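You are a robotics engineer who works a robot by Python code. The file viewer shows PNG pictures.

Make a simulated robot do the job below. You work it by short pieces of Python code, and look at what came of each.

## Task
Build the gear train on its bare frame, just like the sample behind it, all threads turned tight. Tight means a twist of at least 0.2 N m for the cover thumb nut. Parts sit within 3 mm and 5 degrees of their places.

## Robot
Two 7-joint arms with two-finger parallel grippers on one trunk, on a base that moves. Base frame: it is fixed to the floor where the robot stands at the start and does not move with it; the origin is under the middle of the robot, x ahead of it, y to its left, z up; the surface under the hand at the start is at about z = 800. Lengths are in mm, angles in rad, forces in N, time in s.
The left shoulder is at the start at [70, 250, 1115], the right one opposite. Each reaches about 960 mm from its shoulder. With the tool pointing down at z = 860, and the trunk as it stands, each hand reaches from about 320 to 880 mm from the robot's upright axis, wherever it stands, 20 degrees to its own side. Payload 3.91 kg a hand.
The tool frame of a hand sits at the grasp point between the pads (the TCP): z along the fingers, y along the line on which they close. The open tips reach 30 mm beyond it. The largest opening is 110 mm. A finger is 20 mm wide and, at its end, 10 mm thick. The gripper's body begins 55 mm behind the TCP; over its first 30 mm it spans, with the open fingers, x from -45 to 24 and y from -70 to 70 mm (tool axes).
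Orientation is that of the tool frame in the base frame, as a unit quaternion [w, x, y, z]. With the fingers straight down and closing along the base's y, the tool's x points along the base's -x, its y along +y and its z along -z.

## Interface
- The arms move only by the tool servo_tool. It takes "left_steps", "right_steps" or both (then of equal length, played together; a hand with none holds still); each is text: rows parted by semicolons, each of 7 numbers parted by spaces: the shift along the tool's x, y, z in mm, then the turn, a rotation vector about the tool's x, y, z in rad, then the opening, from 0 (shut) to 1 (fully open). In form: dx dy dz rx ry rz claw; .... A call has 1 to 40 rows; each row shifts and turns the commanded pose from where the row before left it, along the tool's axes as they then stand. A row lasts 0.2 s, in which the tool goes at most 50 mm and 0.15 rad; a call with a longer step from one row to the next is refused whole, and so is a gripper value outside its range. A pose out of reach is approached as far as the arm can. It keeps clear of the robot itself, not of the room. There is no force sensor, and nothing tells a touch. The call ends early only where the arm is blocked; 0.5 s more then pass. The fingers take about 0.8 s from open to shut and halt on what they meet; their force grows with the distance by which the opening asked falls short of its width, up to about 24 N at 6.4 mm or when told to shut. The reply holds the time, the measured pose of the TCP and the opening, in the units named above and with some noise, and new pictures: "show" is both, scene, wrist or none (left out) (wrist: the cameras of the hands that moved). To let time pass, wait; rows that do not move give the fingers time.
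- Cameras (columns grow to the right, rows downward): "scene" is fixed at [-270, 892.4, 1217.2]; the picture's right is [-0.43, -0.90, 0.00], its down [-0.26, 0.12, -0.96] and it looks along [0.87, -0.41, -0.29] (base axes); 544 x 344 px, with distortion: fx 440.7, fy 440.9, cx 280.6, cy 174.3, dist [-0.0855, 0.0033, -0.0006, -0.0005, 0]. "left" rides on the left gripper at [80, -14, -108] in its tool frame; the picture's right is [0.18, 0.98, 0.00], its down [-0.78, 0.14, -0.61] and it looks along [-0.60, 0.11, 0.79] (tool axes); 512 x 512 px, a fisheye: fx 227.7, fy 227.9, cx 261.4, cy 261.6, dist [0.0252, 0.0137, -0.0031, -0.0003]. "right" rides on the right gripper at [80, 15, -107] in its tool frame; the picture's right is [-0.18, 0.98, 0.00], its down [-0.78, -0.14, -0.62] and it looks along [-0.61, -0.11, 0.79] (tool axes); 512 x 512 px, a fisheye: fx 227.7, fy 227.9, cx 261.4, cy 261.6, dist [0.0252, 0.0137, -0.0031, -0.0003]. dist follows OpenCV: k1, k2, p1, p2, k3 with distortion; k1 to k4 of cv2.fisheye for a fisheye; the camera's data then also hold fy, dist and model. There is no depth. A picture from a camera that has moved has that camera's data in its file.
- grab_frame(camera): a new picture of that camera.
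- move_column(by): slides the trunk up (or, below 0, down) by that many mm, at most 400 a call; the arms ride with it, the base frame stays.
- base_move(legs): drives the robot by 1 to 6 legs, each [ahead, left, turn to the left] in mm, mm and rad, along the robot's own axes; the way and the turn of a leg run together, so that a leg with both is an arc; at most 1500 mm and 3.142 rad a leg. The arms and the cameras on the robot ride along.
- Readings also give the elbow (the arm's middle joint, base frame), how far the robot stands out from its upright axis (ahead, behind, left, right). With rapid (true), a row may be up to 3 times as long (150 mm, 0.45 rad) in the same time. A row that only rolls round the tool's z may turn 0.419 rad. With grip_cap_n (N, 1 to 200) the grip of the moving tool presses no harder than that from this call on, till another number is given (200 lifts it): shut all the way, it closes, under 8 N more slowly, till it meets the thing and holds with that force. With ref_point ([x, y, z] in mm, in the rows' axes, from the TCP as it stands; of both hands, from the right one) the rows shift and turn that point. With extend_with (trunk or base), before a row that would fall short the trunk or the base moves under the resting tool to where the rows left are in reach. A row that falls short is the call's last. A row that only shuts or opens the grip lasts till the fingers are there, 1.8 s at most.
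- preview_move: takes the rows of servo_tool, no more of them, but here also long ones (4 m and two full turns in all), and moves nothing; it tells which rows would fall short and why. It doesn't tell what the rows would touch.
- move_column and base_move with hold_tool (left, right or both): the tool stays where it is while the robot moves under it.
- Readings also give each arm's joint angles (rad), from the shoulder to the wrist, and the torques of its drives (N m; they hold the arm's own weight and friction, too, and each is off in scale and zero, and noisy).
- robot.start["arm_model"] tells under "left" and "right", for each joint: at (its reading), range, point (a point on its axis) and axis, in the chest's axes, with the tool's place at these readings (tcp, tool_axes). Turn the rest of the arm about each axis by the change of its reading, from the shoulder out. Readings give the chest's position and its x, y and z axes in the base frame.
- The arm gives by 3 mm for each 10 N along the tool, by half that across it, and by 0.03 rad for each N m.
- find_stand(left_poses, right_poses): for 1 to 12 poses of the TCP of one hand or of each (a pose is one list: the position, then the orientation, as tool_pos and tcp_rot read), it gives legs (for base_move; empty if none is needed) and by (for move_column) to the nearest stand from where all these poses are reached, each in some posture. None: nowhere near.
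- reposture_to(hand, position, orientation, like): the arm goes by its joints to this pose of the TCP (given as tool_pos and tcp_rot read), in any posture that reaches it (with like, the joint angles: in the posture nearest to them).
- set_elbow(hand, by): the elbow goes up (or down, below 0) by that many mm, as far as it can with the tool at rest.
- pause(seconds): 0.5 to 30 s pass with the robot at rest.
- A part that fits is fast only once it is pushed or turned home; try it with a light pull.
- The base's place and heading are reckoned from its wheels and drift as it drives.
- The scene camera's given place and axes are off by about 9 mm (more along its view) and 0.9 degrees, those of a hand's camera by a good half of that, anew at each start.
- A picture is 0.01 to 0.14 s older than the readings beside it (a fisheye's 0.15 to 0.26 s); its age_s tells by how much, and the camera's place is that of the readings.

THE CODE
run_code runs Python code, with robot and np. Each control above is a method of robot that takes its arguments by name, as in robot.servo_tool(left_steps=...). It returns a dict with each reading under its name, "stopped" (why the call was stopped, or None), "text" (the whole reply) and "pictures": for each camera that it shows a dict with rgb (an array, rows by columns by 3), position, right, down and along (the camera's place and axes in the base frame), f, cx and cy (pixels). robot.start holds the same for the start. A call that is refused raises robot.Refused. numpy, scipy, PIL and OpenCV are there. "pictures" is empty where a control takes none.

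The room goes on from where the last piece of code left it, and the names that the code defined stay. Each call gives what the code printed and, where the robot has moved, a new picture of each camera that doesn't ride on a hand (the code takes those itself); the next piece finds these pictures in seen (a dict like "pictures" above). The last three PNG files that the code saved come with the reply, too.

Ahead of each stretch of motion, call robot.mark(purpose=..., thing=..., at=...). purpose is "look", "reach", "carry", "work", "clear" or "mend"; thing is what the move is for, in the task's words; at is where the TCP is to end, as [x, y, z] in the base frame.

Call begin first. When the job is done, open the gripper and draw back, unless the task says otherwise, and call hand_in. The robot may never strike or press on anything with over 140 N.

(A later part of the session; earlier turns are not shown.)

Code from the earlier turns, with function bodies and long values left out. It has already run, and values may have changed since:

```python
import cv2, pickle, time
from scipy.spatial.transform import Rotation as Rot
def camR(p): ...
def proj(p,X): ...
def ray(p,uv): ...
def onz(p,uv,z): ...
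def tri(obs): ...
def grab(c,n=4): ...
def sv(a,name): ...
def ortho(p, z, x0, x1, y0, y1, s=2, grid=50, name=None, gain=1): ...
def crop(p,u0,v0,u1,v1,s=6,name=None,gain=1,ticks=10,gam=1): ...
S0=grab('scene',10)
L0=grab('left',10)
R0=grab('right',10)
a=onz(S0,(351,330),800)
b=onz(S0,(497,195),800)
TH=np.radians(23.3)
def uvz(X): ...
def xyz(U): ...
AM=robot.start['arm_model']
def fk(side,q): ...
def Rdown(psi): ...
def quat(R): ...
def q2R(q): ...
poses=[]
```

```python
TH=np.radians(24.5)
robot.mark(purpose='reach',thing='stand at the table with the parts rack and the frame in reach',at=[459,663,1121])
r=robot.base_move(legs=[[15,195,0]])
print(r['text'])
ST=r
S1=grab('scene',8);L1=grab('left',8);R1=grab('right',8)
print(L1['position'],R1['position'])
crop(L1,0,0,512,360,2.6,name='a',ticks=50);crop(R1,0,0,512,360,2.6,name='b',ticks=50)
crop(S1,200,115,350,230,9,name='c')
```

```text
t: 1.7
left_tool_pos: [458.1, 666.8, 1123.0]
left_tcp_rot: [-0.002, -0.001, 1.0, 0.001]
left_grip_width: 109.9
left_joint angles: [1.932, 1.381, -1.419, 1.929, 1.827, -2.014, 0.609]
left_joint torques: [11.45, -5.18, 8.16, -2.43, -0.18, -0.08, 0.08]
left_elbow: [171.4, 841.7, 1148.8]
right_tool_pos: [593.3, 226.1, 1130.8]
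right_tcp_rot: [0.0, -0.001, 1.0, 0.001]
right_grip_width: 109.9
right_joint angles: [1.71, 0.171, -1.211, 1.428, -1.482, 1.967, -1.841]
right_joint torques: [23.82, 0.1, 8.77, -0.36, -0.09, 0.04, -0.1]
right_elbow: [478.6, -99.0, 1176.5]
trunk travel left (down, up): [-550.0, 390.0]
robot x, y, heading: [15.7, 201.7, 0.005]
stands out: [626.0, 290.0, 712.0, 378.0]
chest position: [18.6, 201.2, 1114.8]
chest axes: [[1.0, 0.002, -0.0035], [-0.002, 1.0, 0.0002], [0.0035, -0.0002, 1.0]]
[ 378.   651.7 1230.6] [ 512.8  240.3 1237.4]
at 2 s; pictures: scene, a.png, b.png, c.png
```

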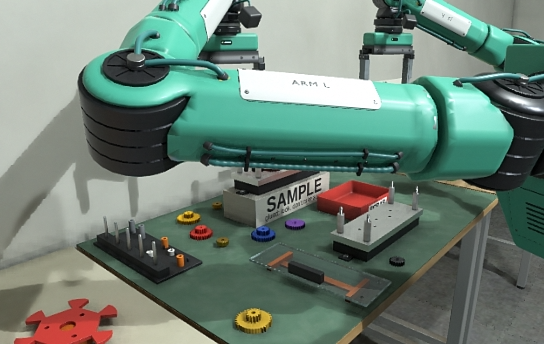

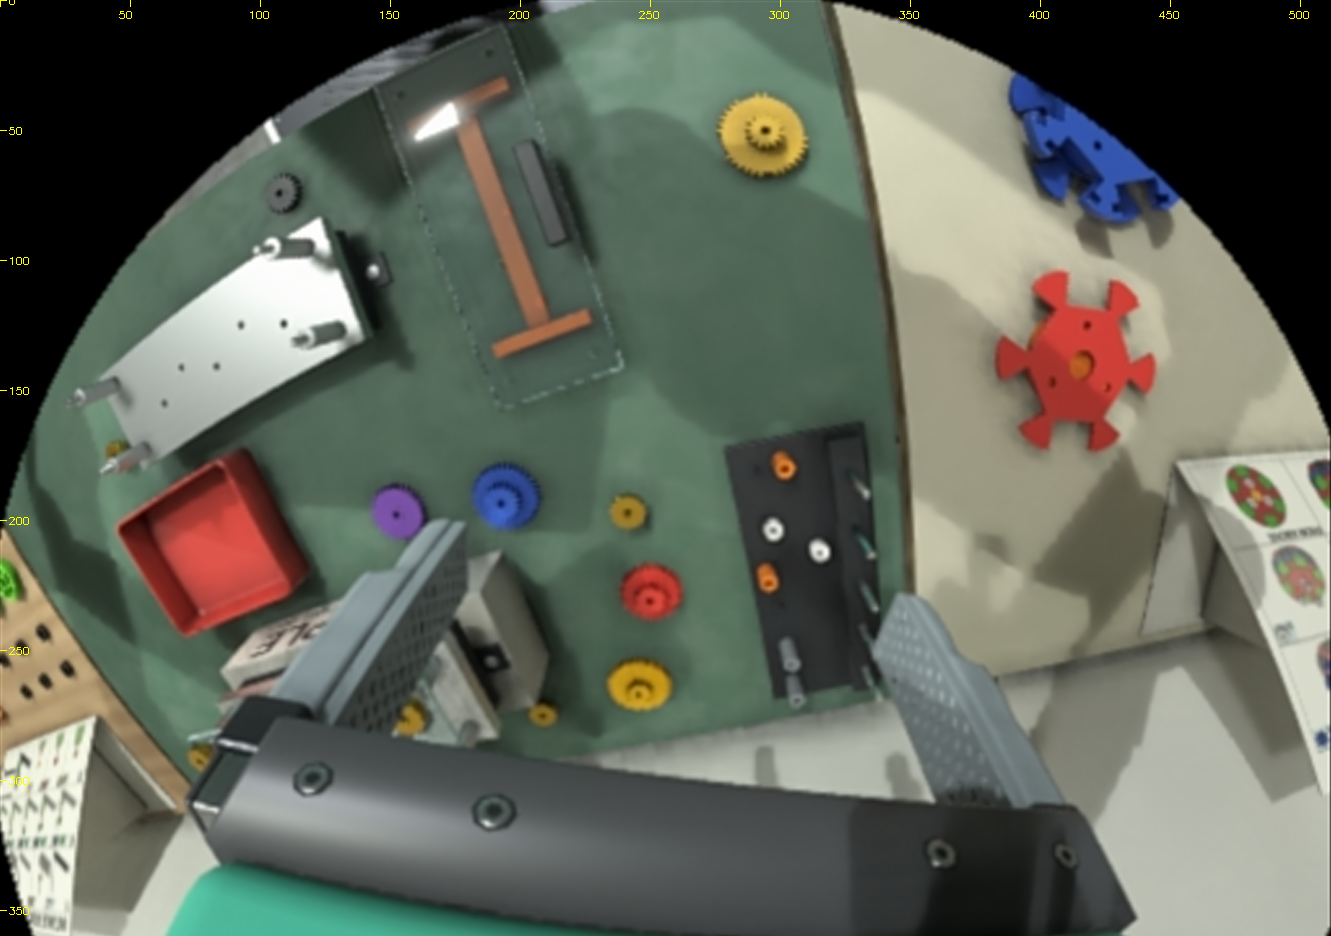

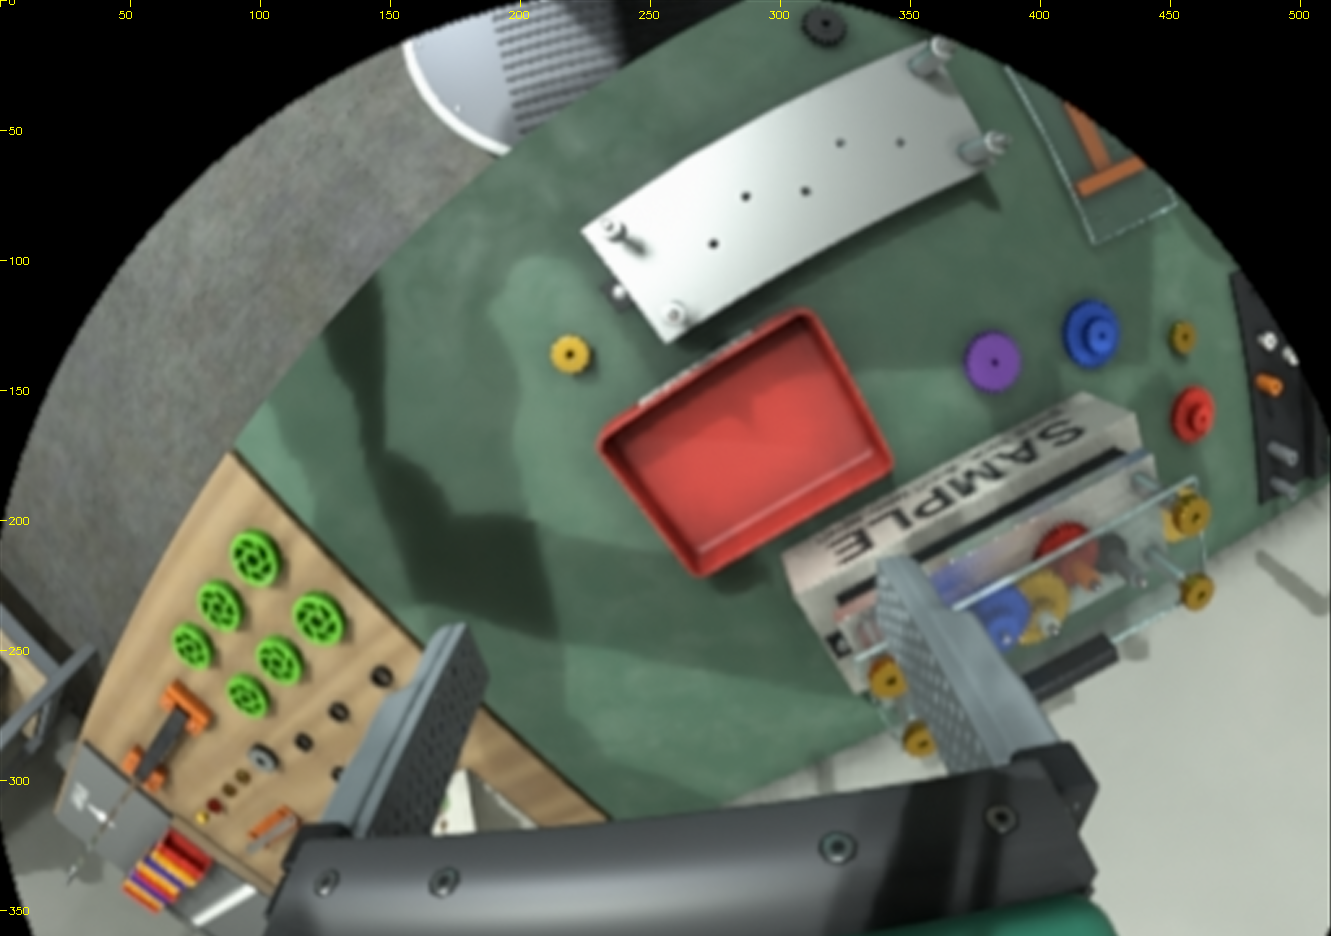

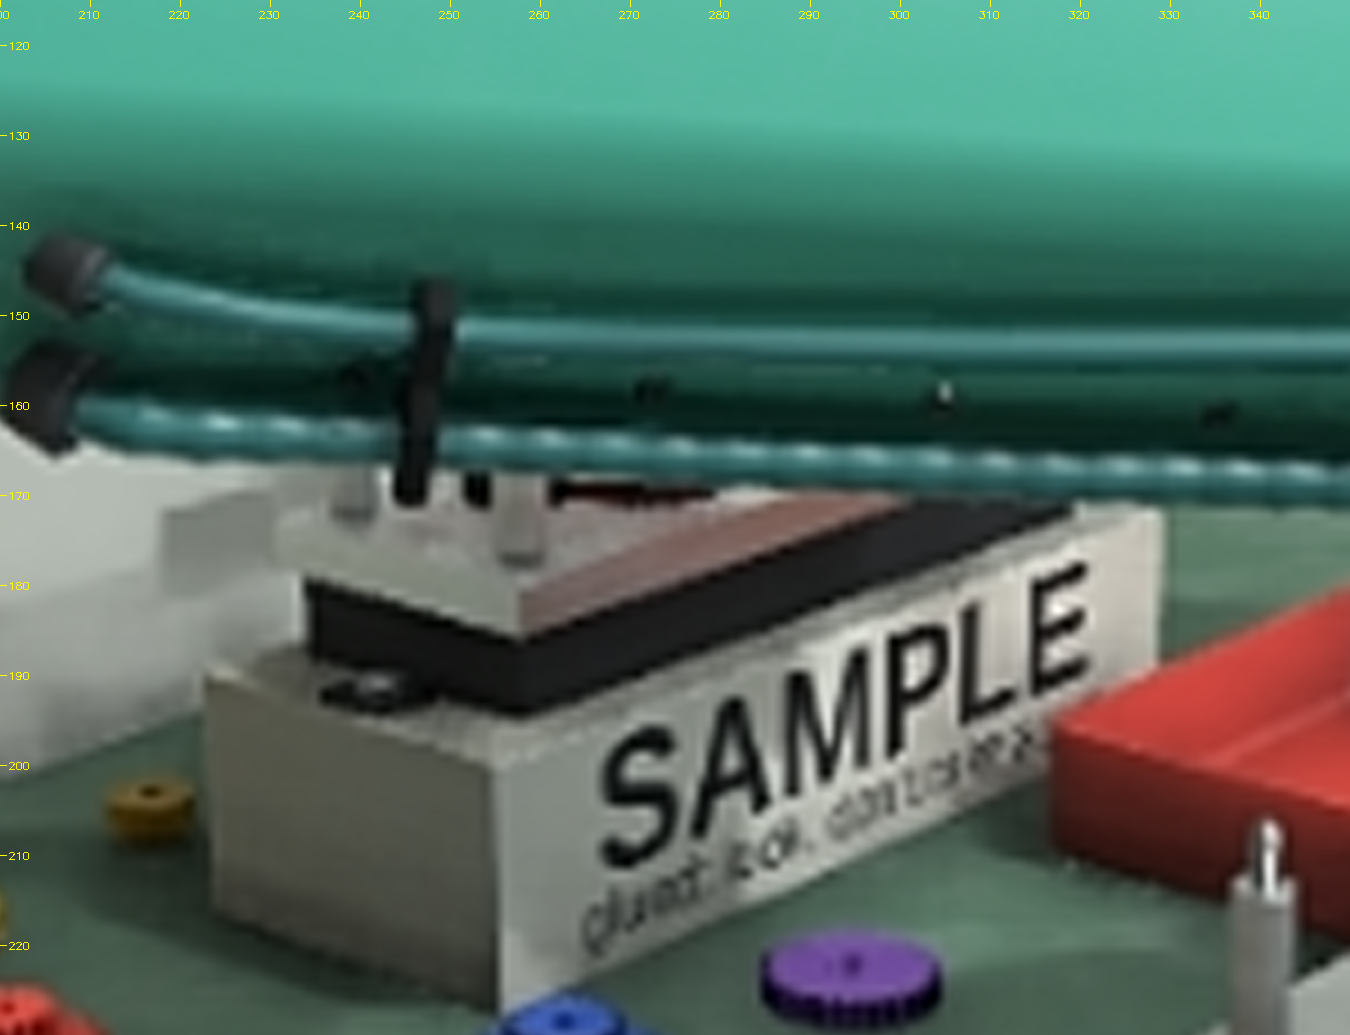

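```python
rs=[robot.pause(seconds=0.5) for i in range(4)]
for r in rs: print(r['left_tool_pos'],r['left_tcp_rot'],r['right_tool_pos'],r['right_tcp_rot'],r['left_joint angles'],r['left_grip_width'])
g=robot.grab_frame(camera='left')['pictures']['left'];print(repr(g['position']),g['right'].tolist(),g['down'].tolist(),g['along'].tolist())
print(type(rs[0]['left_tool_pos']))
ortho(L1,815,450,800,560,920,3.5,name='a',gain=1.3)
crop(R1,320,150,480,300,8,name='b')
```

```text
[458.9, 669.1, 1122.7] [-0.002, -0.001, 1.0, -0.001] [592.0, 228.0, 1128.8] [-0.001, -0.001, 1.0, -0.001] [1.93, 1.382, -1.419, 1.929, 1.829, -2.014, 0.609] 109.9
[459.7, 669.6, 1121.4] [-0.002, -0.001, 1.0, -0.001] [591.8, 228.1, 1130.1] [-0.001, -0.001, 1.0, -0.001] [1.93, 1.382, -1.419, 1.927, 1.827, -2.014, 0.609] 109.9
[459.7, 669.6, 1121.4] [-0.002, -0.001, 1.0, -0.001] [591.8, 228.0, 1130.1] [-0.001, -0.001, 1.0, -0.001] [1.93, 1.382, -1.419, 1.927, 1.827, -2.014, 0.609] 109.9
[459.8, 669.6, 1121.4] [-0.002, -0.001, 1.0, -0.001] [591.8, 228.0, 1130.1] [-0.001, -0.001, 1.0, -0.001] [1.93, 1.382, -1.419, 1.927, 1.827, -2.014, 0.609] 109.9
array([ 379. ,  654.3, 1228.5]) [-0.1814, 0.9834, -0.0011] [0.7765, 0.1439, 0.6136] [0.6034, 0.1105, -0.7897]
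<class 'list'>
at 4 s; pictures: scene, a.png, b.png
```

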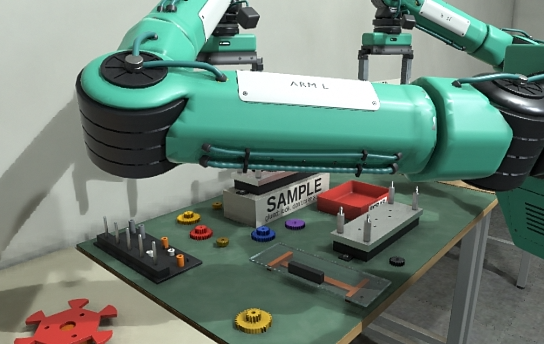

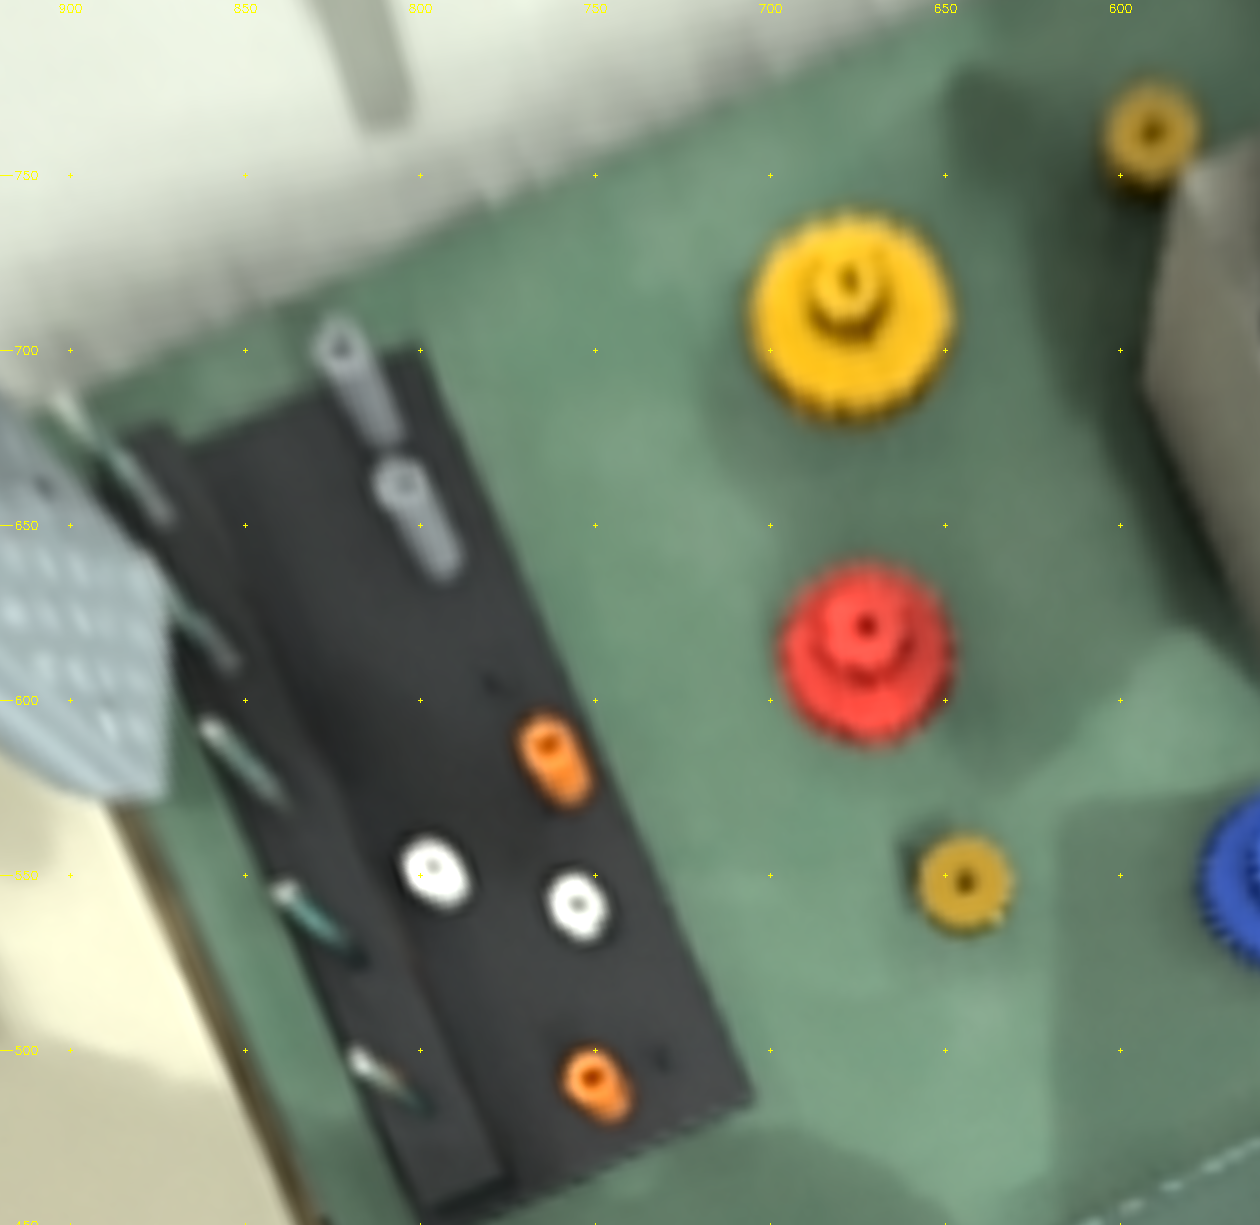

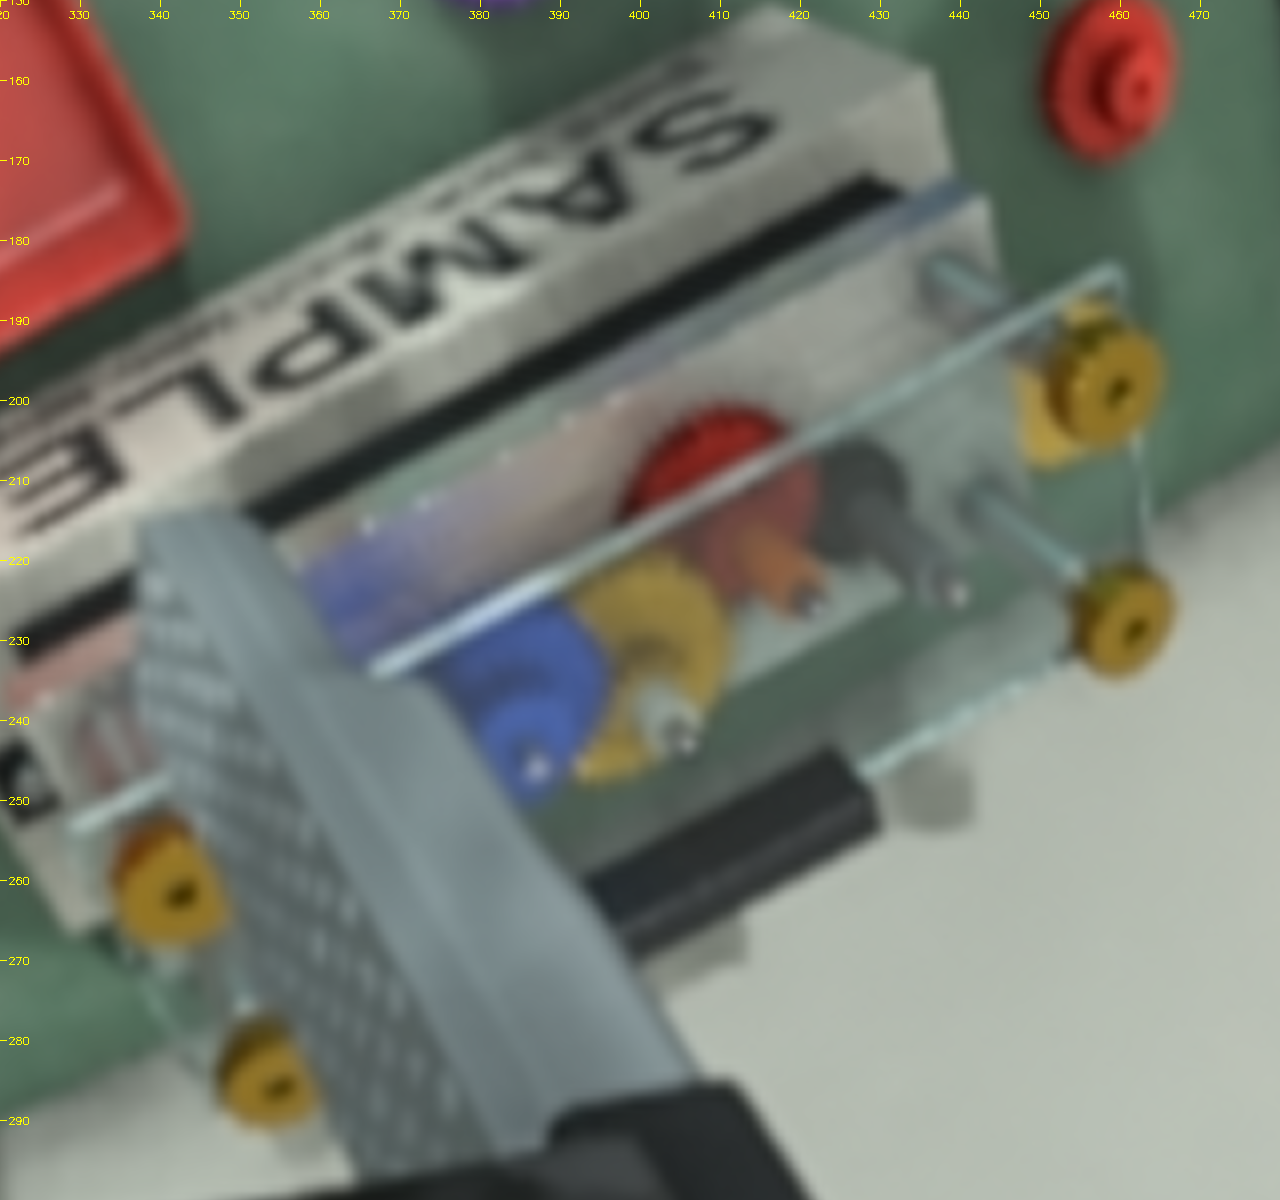

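```python
for nm,o in [('nearL',[(R1,(459.5,198.5)),(S0,(257.7,152))]),('farL',[(R1,(461.7,228.5)),(S0,(238.5,147.7))]),('nearR',[(R1,(342.5,261.7)),(R0,(445.5,252))]),('farR',[(R1,(354.7,285.7)),(R0,(446.7,273.5))]),('handle',[(R1,(429,252)),(S0,(259,140))])]:
    X,e=tri(o);print(nm,uvz(X),e)
def Rt(yaw=0,tilt=0):
    # yaw relative to table (deg); tilt>0: fingers point away from the camera side
    return Rdown(TH+np.radians(yaw))@Rot.from_rotvec([0,-np.radians(tilt),0]).as_matrix()
print(Rt(0,20)[:,2])
CMD={s:[np.array(rs[-1][s+'_tool_pos'],float),q2R(rs[-1][s+'_tcp_rot']),1.0] for s in('left','right')}
LOG=[]
def plan(side,wps,v=45,w=0.135,blend=40,vend=8,acc=14,start=None):
    """wps: list of (uvz, R or None, opening mm or None[, vmax]). Returns list of (pos,R,claw)."""
    p0,R0_,c0=start or CMD[side]
    P=[p0];Rs=[R0_];C=[c0];V=[]
    for wp in wps:
        P.append(xyz(wp[0]) if wp[0] is not None else P[-1]);Rs.append(wp[1] if wp[1] is not None else Rs[-1]);C.append(wp[2]/110 if wp[2] is not None else C[-1]);V.append(wp[3] if len(wp)>3 else v)
    n=len(V);N=200
    rv=[Rot.from_matrix(Rs[i].T@Rs[i+1]).as_rotvec() for i in range(n)]
    Ls=[max(np.linalg.norm(P[i+1]-P[i]),np.linalg.norm(rv[i])*v/w*0.5,1e-3) for i in range(n)]
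    cum=np.r_[0,np.cumsum(Ls)]
    b=[0]+[min(blend,0.45*Ls[i],0.45*Ls[i+1]) for i in range(n-1)]+[0]
    def fr(i,s):
        # progress along segment i with parabolic blends
        def ramp(x,bb): return max(x,0) if bb<=0 or abs(x)>=bb else (x+bb)**2/(4*bb)
        return (ramp(s-cum[i],b[i])-ramp(s-cum[i+1],b[i+1]))/Ls[i]
    ss=np.linspace(0,cum[-1],N*n+1)
    def at(s):
        p=P[0].copy();R=Rs[0].copy();c=C[0];vm=0
        for i in range(n):
            f=fr(i,s);p=p+f*(P[i+1]-P[i]);R=R@Rot.from_rotvec(rv[i]*f).as_matrix();c+=f*(C[i+1]-C[i])
        return p,R,c
    pts=[at(s) for s in ss];ds=ss[1]-ss[0]
    vm=np.zeros(len(ss))
    for k in range(len(ss)):
        k2=min(k,len(ss)-2);i=min(np.searchsorted(cum,ss[k],side='right')-1,n-1)
        dp=np.linalg.norm(pts[k2+1][0]-pts[k2][0]);dr=np.linalg.norm(Rot.from_matrix(pts[k2][1].T@pts[k2+1][1]).as_rotvec())
        vm[k]=min(V[i]*ds/max(dp,1e-9),w*ds/max(dr,1e-9),200)
    vm[0]=min(vm[0],12);vm[-1]=min(vm[-1],vend)
    for k in range(1,len(ss)): vm[k]=min(vm[k],np.sqrt(vm[k-1]**2+2*acc*ds))
    for k in range(len(ss)-2,-1,-1): vm[k]=min(vm[k],np.sqrt(vm[k+1]**2+2*acc*ds))
    t=np.r_[0,np.cumsum(ds/(0.5*(vm[1:]+vm[:-1])))]
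    m=max(1,int(np.ceil(t[-1]-0.02)))
    return [at(np.interp(t[-1]*(j+1)/m,t,ss)) for j in range(m)]
def rows(side,traj,start=None):
    p,R,c=start or CMD[side];out=[]
    for q,Q,cl in traj:
        d=R.T@(q-p);rv=Rot.from_matrix(R.T@Q).as_rotvec()
        out.append('%.3f %.3f %.3f %.5f %.5f %.5f %.4f'%(*d,*rv,min(max(cl,0),1)));p,R=q,Q
    return out
def report(r,side):
    p=np.array(r[side+'_tool_pos']);R=q2R(r[side+'_tcp_rot'])
    print(side,'t',r['t'],'uvz',uvz(p),'err',uvz(p-CMD[side][0]),'rot err(mrad)',1000*uvz(Rot.from_matrix(R@CMD[side][1].T).as_rotvec()),'grip',r[side+'_grip_width'],'stopped',r['stopped'])
    print('   q',r[side+'_joint angles'],'tau',r[side+'_joint torques'],'elbow',uvz(r[side+'_elbow']))
def run(left=None,right=None,quiet=False,**kw):
    global ST
    T={s:list(t) for s,t in(('left',left),('right',right)) if t}
    n=max(len(t) for t in T.values())
    for s in T: T[s]+= [T[s][-1]]*(n-len(T[s]))
    for k in range(0,n,40):
        a={s+'_steps':'; '.join(rows(s,T[s][k:k+40])) for s in T}
        r=robot.servo_tool(**a,**kw);ST=r
        for s in T: CMD[s]=list(T[s][k:k+40][-1])
        LOG.append((r,{s:[np.copy(x) for x in CMD[s]] for s in CMD}))
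        if r['stopped']: print('STOPPED',r['text']);break
    if not quiet:
        for s in T: report(r,s)
    return r
def prev(side,traj):
    r=robot.preview_move(**{side+'_steps':'; '.join(rows(side,traj[:40]))});print(len(traj),'rows:',r['text'])
def mark(p,thing,U): robot.mark(purpose=p,thing=thing,at=[round(float(x),1) for x in xyz(U)])
tl=plan('left',[((905,90,1045),Rt(-90),None)])
prev('left',tl)
print(uvz(CMD['left'][0]),uvz(CMD['right'][0]))
```

```text
nearL [803.72 205.9  975.18] [array([-1.07, -0.9 ]), array([-0.59, -0.74])]
farL [866.09 205.85 975.47] [array([-0.71, -0.63]), array([-0.39, -0.57])]
nearR [800.93  -8.53 978.4 ] [array([ 0.01, -0.43]), array([0.01, 0.39])]
farR [860.29  -9.18 979.73] [array([ 0.01, -0.53]), array([0.02, 0.48])]
handle [869.55 130.11 981.03] [array([-0.69, -0.62]), array([-0.37, -0.5 ])]
[ 0.31  0.14 -0.94]
11 rows: every row is in reach
[ 696.08  418.63 1121.4 ] [ 633.07  -37.94 1130.1 ]
at 4 s; pictures: scene
```

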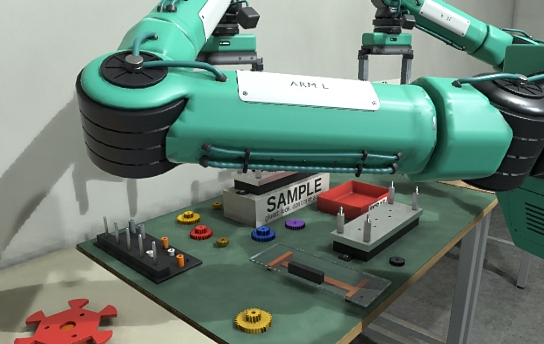

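```python
tl=plan('left',[((900,90,1035),Rt(-90),None)])
tr=plan('right',[((550,-85,935),Rt(90,45),None)])
prev('right',tr)
mark('look','sample gear train and the hidden fourth thumb nut',(900,90,1035))
r=run(left=tl,right=tr)
```

```text
17 rows: right hand would fall short: row 11, 12, 13, 14, 15, 16, 17 (row 11: joint 7 at its end (1 is at the shoulder); short by 13.0 mm and 0.122 rad; another posture of the arm reaches the last pose; with extend_with the robot looks for a place from which the rows are in reach)
left t 7.1 uvz [ 897.11   89.32 1036.5 ] err [-2.89 -0.68  1.5 ] rot err(mrad) [-3.96 -4.93 -0.09] grip 109.9 stopped None
   q [1.71, 0.471, -1.513, 0.983, 1.604, -1.731, -0.627] tau [29.69, -0.59, 8.58, -0.11, -0.09, -0.19, 0.05] elbow [ 661.65  374.43 1171.6 ]
right t 7.1 uvz [ 581.58  -67.01 1012.5 ] err [31.58 17.99 77.5 ] rot err(mrad) [-204.4   317.61 -759.63] grip 109.9 stopped None
   q [1.33, 0.531, -1.094, 1.869, -1.527, 1.464, -2.997] tau [20.16, 1.95, 9.2, 1.47, 0.07, -0.38, -0.07] elbow [ 297.14 -395.75 1042.3 ]
at 7 s; pictures: scene
```

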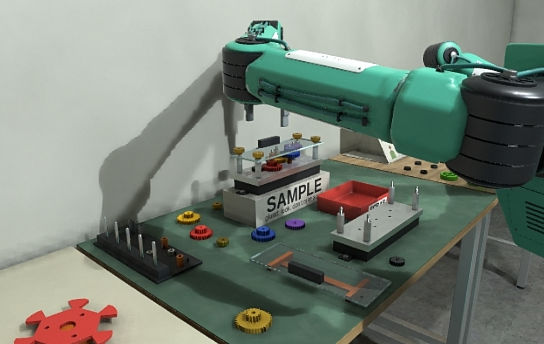

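```python
print(r['text'])
CMD['right']=[np.array(r['right_tool_pos'],float),q2R(r['right_tcp_rot']),1.0]
S2=grab('scene',8);L2=grab('left',8);R2=grab('right',8)
print(L2['position'],R2['position'])
crop(L2,0,0,512,360,2.6,name='a',ticks=50);crop(R2,0,0,512,360,2.6,name='b',ticks=50)
crop(S2,220,125,335,200,12,name='c')
```

```text
t: 7.1
left_tool_pos: [779.3, 453.3, 1036.5]
left_tcp_rot: [0.003, 0.541, 0.841, 0.001]
left_grip_width: 109.9
left_joint angles: [1.71, 0.471, -1.513, 0.983, 1.604, -1.731, -0.627]
left_joint torques: [29.69, -0.59, 8.58, -0.11, -0.09, -0.19, 0.05]
left_elbow: [446.8, 615.1, 1171.6]
right_tool_pos: [557.0, 180.2, 1012.5]
right_tcp_rot: [0.138, -0.524, 0.812, 0.217]
right_grip_width: 109.9
right_joint angles: [1.33, 0.531, -1.094, 1.869, -1.527, 1.464, -2.997]
right_joint torques: [20.16, 1.95, 9.2, 1.47, 0.07, -0.38, -0.07]
right_elbow: [434.5, -236.9, 1042.3]
right hand out of reach, approached as far as the arm can: row 11 (row 11: joint 7 at its end (1 is at the shoulder); short by 13.0 mm and 0.122 rad)
left joints allow a turn about the tool's z of: [2.269, -3.665]
right joints allow a turn about the tool's z of: [5.934, 0.0]
trunk travel left (down, up): [-550.0, 390.0]
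robot x, y, heading: [15.7, 201.7, 0.005]
stands out: [833.0, 290.0, 487.0, 517.0]
chest position: [19.9, 202.1, 1115.2]
chest axes: [[1.0, 0.002, -0.0046], [-0.002, 1.0, -0.0003], [0.0046, 0.0003, 1.0]]
[ 731.7  520.3 1142.8] [ 512.7   69.7 1072.9]
at 7 s; pictures: a.png, b.png, c.png
```

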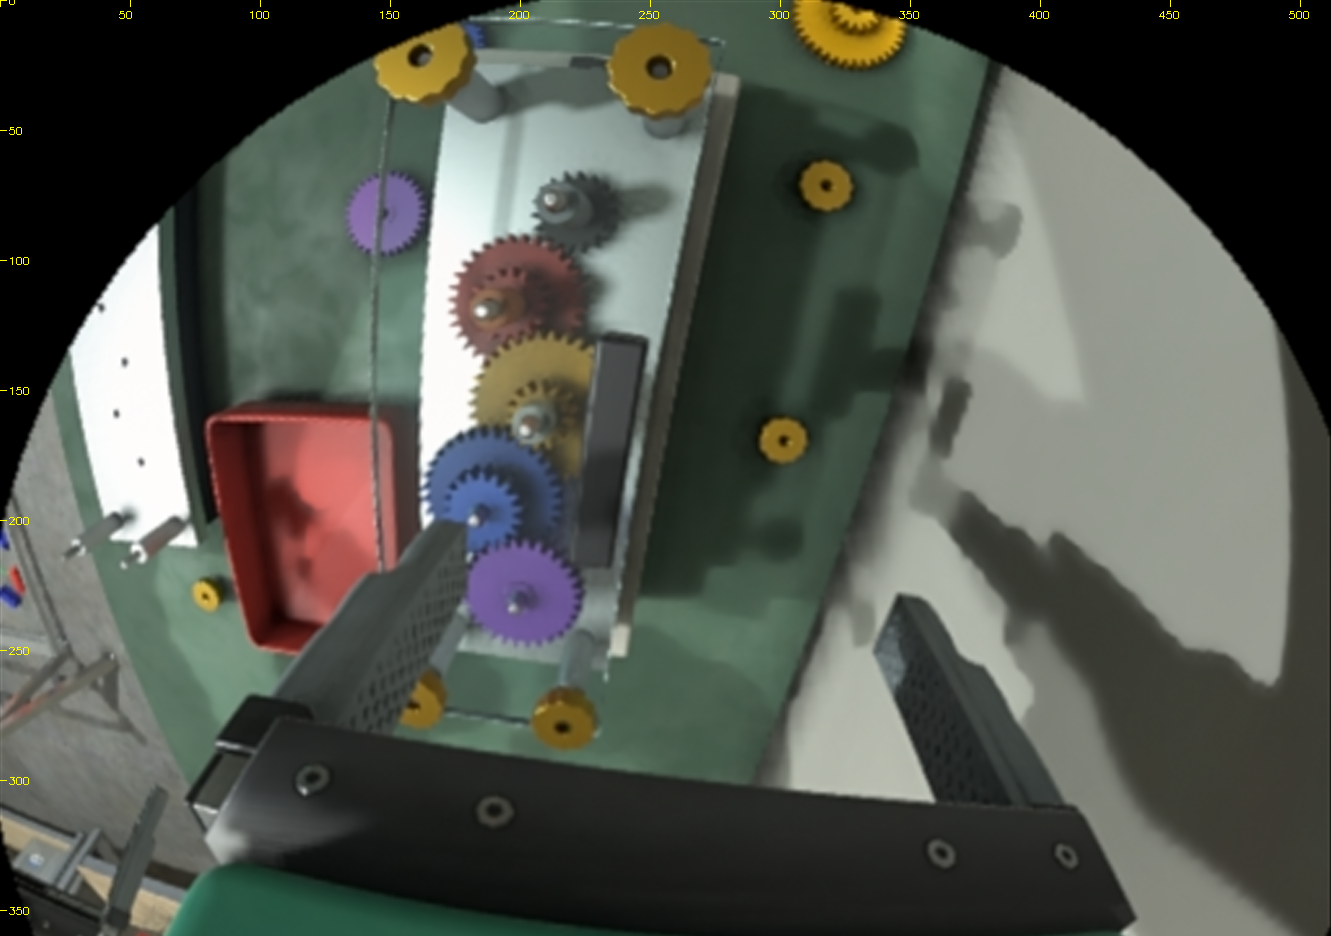

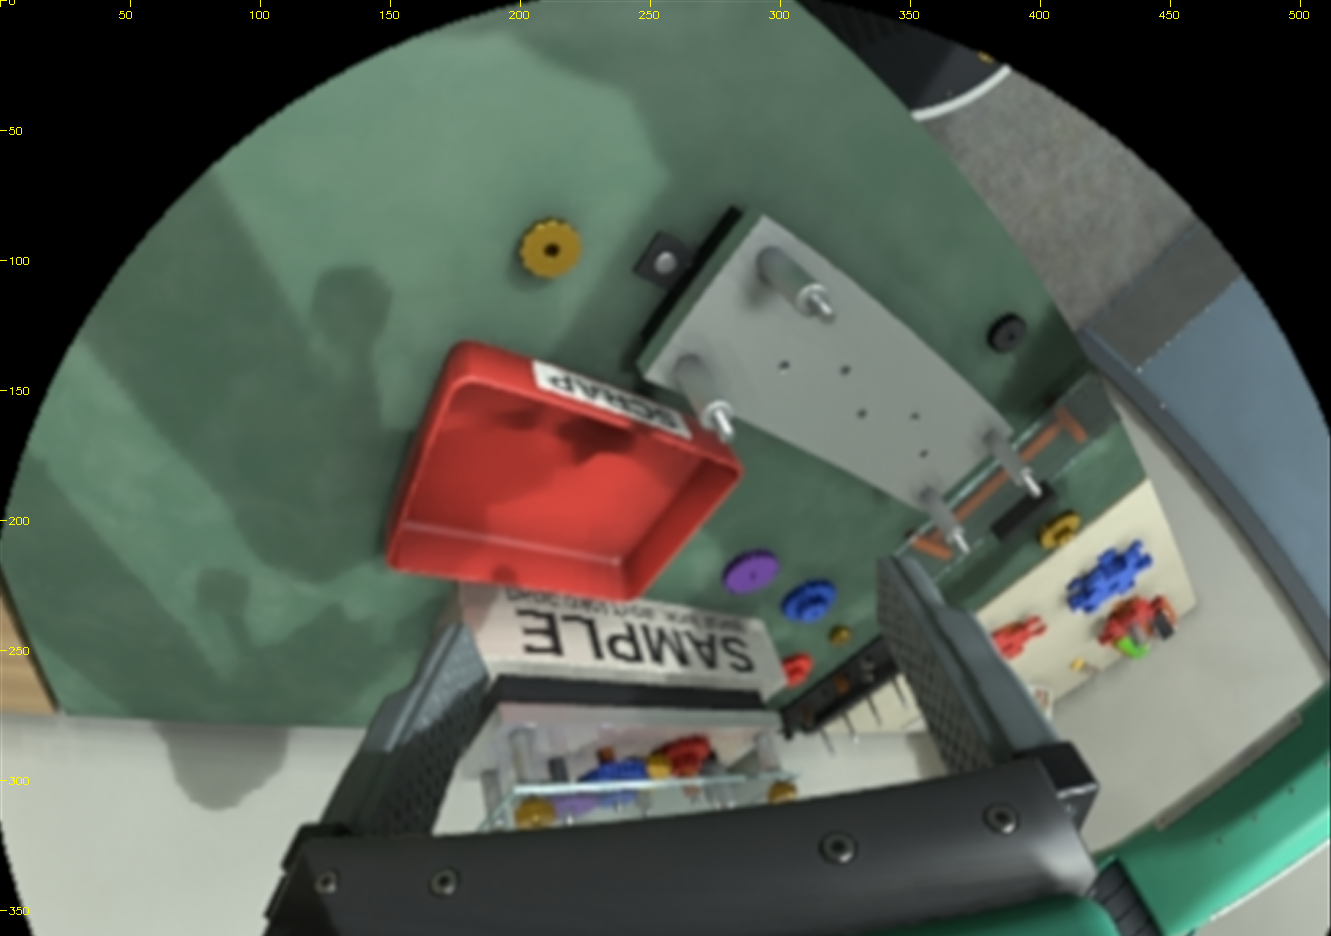

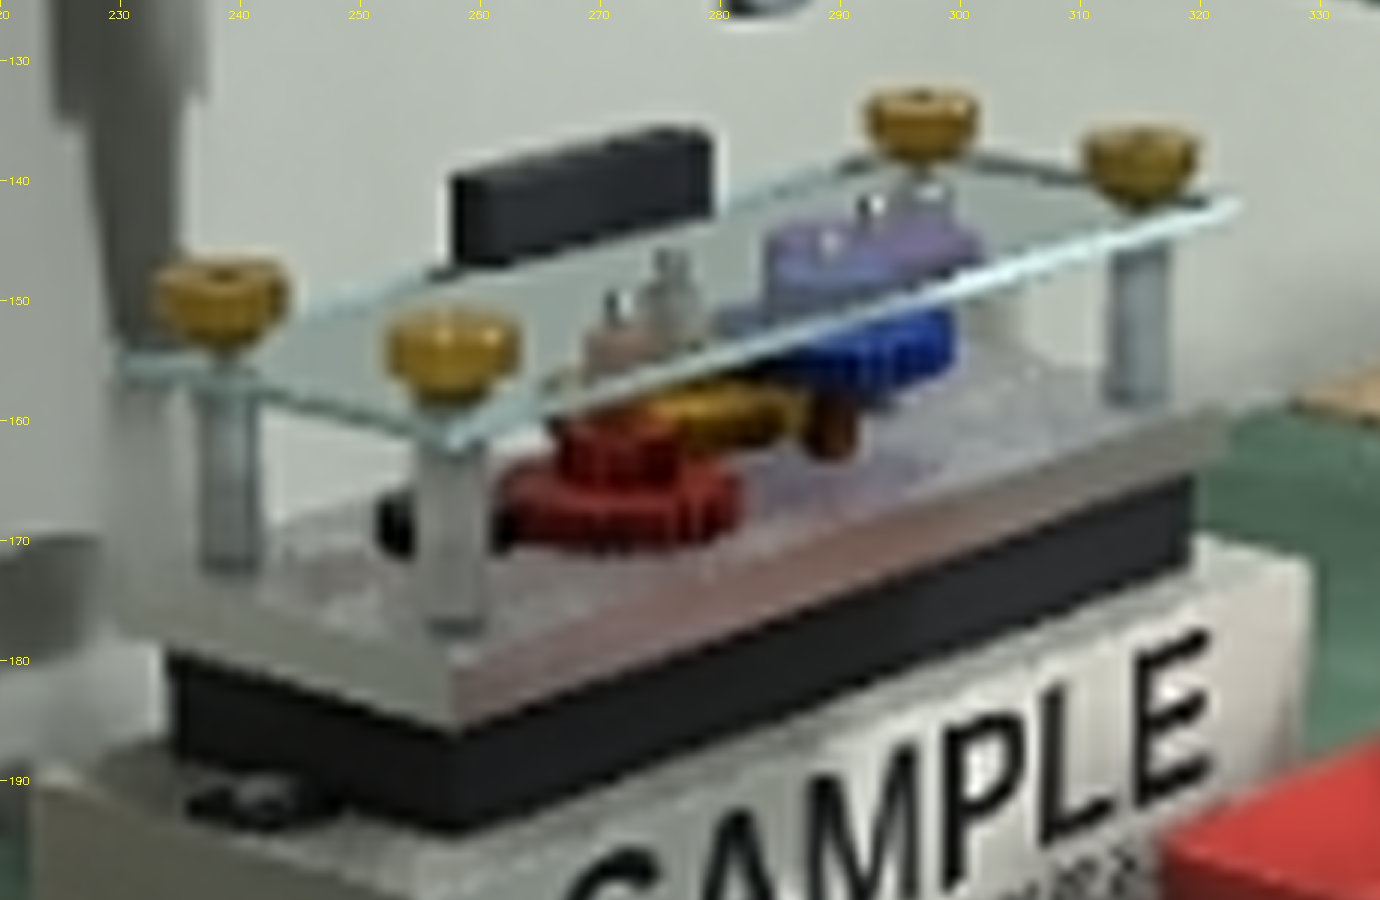

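```python
def orthoT(p,z,u0,u1,v0,v1,s=4,grid=20,name=None,gain=1,gam=1):
    us=u1-np.arange(int((u1-u0)*s))/s;vs=v1-np.arange(int((v1-v0)*s))/s
    V,U=np.meshgrid(vs,us)
    uv=proj(p,xyz(np.stack([U,V,np.full_like(U,z)],-1))).astype(np.float32)
    im=np.clip(cv2.remap(p['rgb'].astype(np.float32),uv[...,0],uv[...,1],cv2.INTER_CUBIC)*gain,0,255)
    im=(255*(im/255)**gam).astype(np.uint8).copy()
    if grid:
        for x in np.arange(np.ceil(u0/grid)*grid,u1,grid):
            r=int(round((u1-x)*s));cv2.putText(im,str(int(x)),(2,r+4),0,0.4,(255,255,0),1)
            for y in np.arange(np.ceil(v0/grid)*grid,v1,grid):
                c=int(round((v1-y)*s));cv2.drawMarker(im,(c,r),(255,255,0),0,5,1)
        for y in np.arange(np.ceil(v0/grid)*grid,v1,grid):
            c=int(round((v1-y)*s));cv2.putText(im,str(int(y)),(c-12,12),0,0.4,(255,255,0),1)
    if name: sv(im,name)
    return im
orthoT(L2,928,785,885,0,200,7,name='a',gain=1.4)
crop(R2,180,265,320,325,10,name='b',gain=1.2)
A=crop(L1,272,30,316,74,14,ticks=0);B=crop(L1,224,242,268,286,14,ticks=0);C=crop(L0,376,75,420,119,14,ticks=0);D=crop(L2,303,0,353,44,14,ticks=0)[:,:616]
sv(np.vstack([np.hstack([A,B]),np.hstack([C,D])]),'c')
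```

```text
at 7 s; pictures: a.png, b.png, c.png
```

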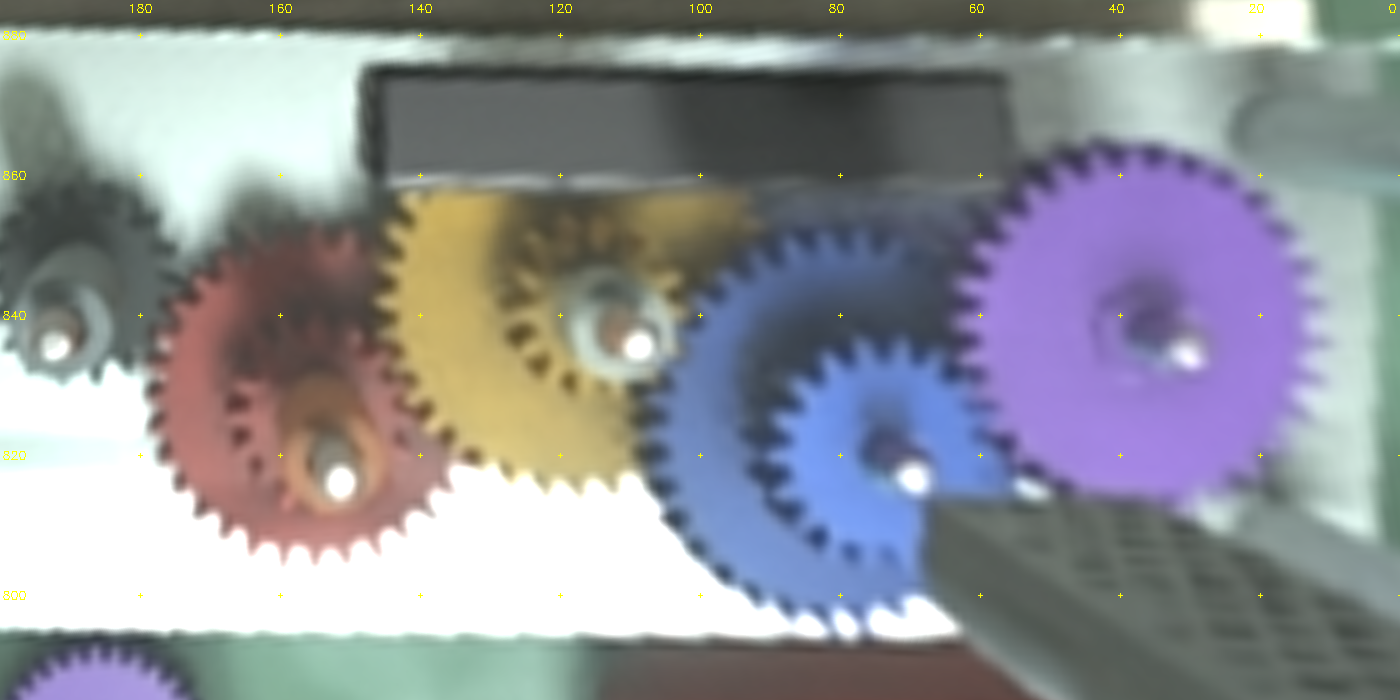

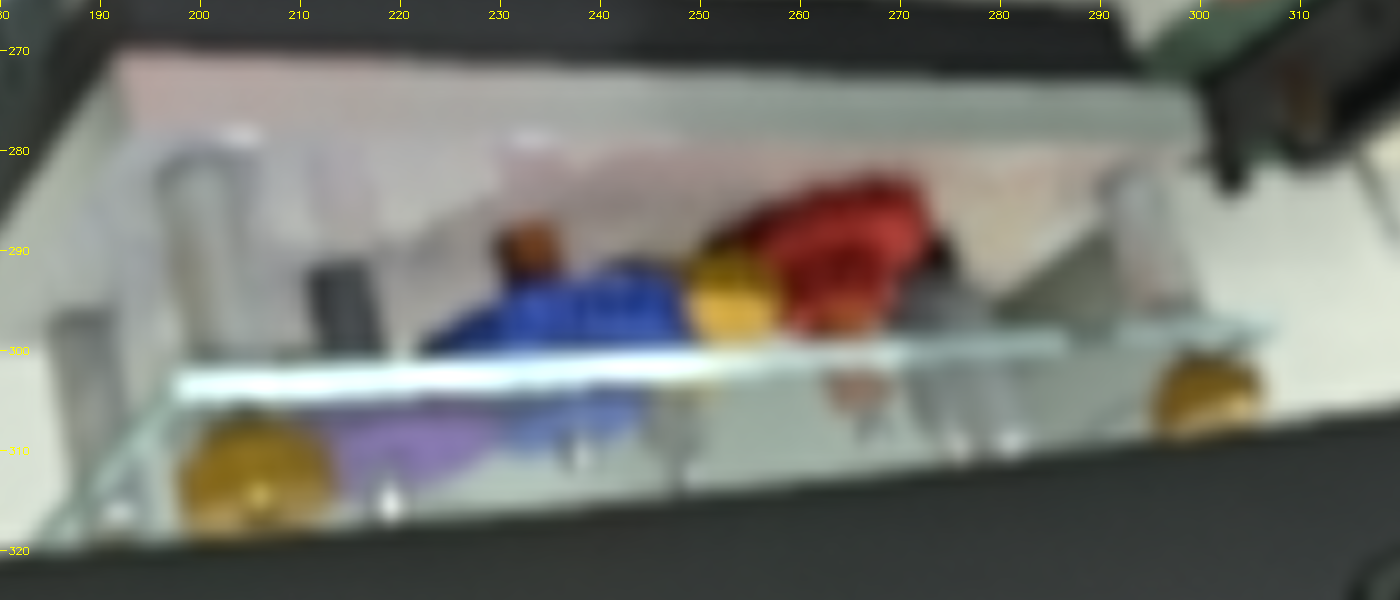

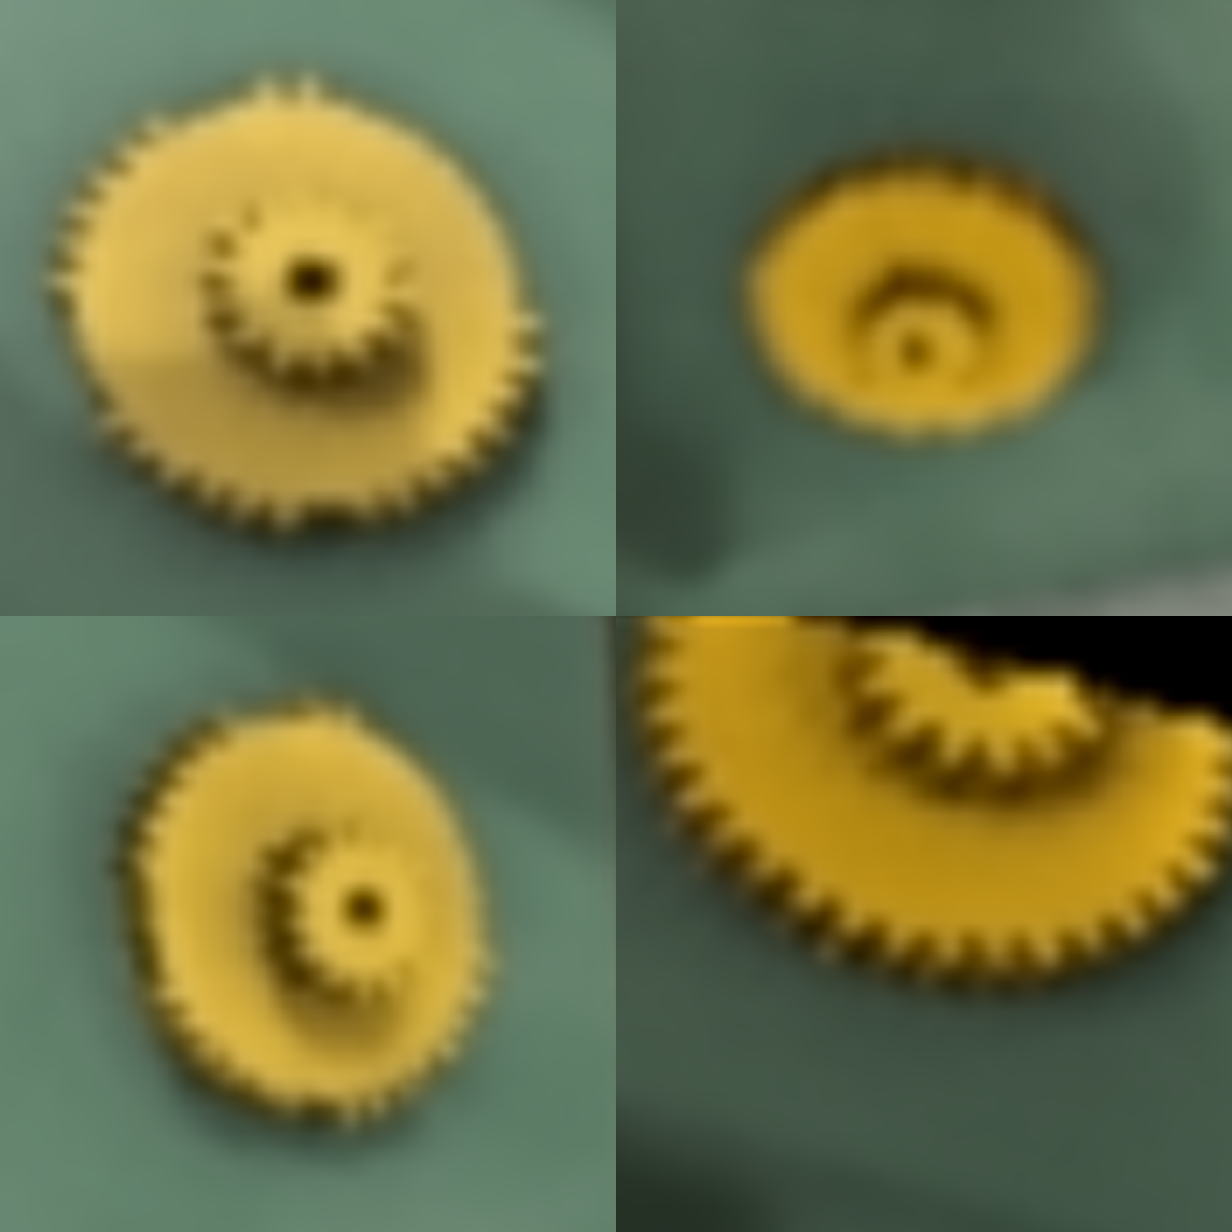

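```python
for nm,p,pos,q in [('L0',L0,robot.start['left_tool_pos'],robot.start['left_tcp_rot']),('L1',L1,[458.1, 666.8, 1123.0],[-0.002, -0.001, 1.0, 0.001]),('L1b',g,[459.8, 669.6, 1121.4],[-0.002, -0.001, 1.0, -0.001]),('L2',L2,r['left_tool_pos'],r['left_tcp_rot']),('R0',R0,robot.start['right_tool_pos'],robot.start['right_tcp_rot']),('R1',R1,[593.3, 226.1, 1130.8],[0.0, -0.001, 1.0, 0.001]),('R2',R2,r['right_tool_pos'],r['right_tcp_rot'])]:
    R=q2R(q);print(nm,R.T@(p['position']-np.array(pos)),np.round(camR(p)@R,4).tolist())
def fkbase(side,r):
    p,R,pts=fk(side,r[side+'_joint angles']);A=np.array(r['chest axes']).T
    return A@p+r['chest position'],A@R
for rr in [robot.start]+rs+[r]:
    for s in('left','right'):
        p,R=fkbase(s,rr);print(s,p-rr[s+'_tool_pos'],1000*Rot.from_matrix(R@q2R(rr[s+'_tcp_rot']).T).as_rotvec(),end=' | ')
    print()
crop(L2,130,180,230,290,10,name='a',gain=1.5);crop(L1,140,180,230,290,10,name='b');crop(L1,320,210,410,320,10,name='c')
```

```text
L0 [  80.32  -17.   -107.64] [[0.1787, 0.984, -0.0001], [-0.7749, 0.1407, -0.6163], [-0.6064, 0.1102, 0.7876]]
L1 [  80.56  -14.72 -107.31] [[0.18, 0.9837, 0.0007], [-0.7731, 0.142, -0.6182], [-0.6083, 0.1108, 0.786]]
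L1b [  81.26  -15.35 -106.75] [[0.1794, 0.9838, -0.0001], [-0.7743, 0.1411, -0.617], [-0.6068, 0.1109, 0.7871]]
L2 [  80.28  -15.01 -106.69] [[0.1788, 0.9839, -0.0004], [-0.7763, 0.1409, -0.6144], [-0.6045, 0.11, 0.789]]
R0 [  80.21   14.69 -106.97] [[-0.178, 0.9841, -0.0032], [-0.7747, -0.1421, -0.6161], [-0.6068, -0.1071, 0.7876]]
R1 [  80.47   14.57 -106.57] [[-0.1798, 0.9836, 0.0013], [-0.7761, -0.141, -0.6147], [-0.6045, -0.1115, 0.7888]]
R2 [  78.43   13.48 -107.18] [[-0.1797, 0.9837, 0.0004], [-0.7762, -0.1416, -0.6144], [-0.6043, -0.1107, 0.789]]
left [-4.04 -2.32  2.5 ] [ 0.04 -3.8   0.36] | right [-4.52 -2.27  1.17] [ 1.83 -4.13 -0.65] | 
left [-5.11 -2.43  1.24] [ 2.68 -4.63 -1.58] | right [-5.38 -1.36  2.18] [ 2.52 -2.83  1.33] | 
left [-5.37 -1.92  2.51] [ 2.8  -5.6   0.93] | right [-4.76 -1.41  0.16] [-0.32 -4.28  0.2 ] | 
left [-5.37 -1.92  2.51] [ 2.8  -5.6   0.93] | right [-4.76 -1.31  0.16] [-0.32 -4.28  0.2 ] | 
left [-5.47 -1.92  2.51] [ 2.8  -5.6   0.93] | right [-4.76 -1.31  0.16] [-0.32 -4.28  0.2 ] | 
left [-3.77 -1.54  3.54] [ 1.75 -2.62  0.14] | right [-3.58 -0.58  2.37] [ 3.01 -2.81 -0.64] |
at 7 s; pictures: a.png, b.png, c.png
```

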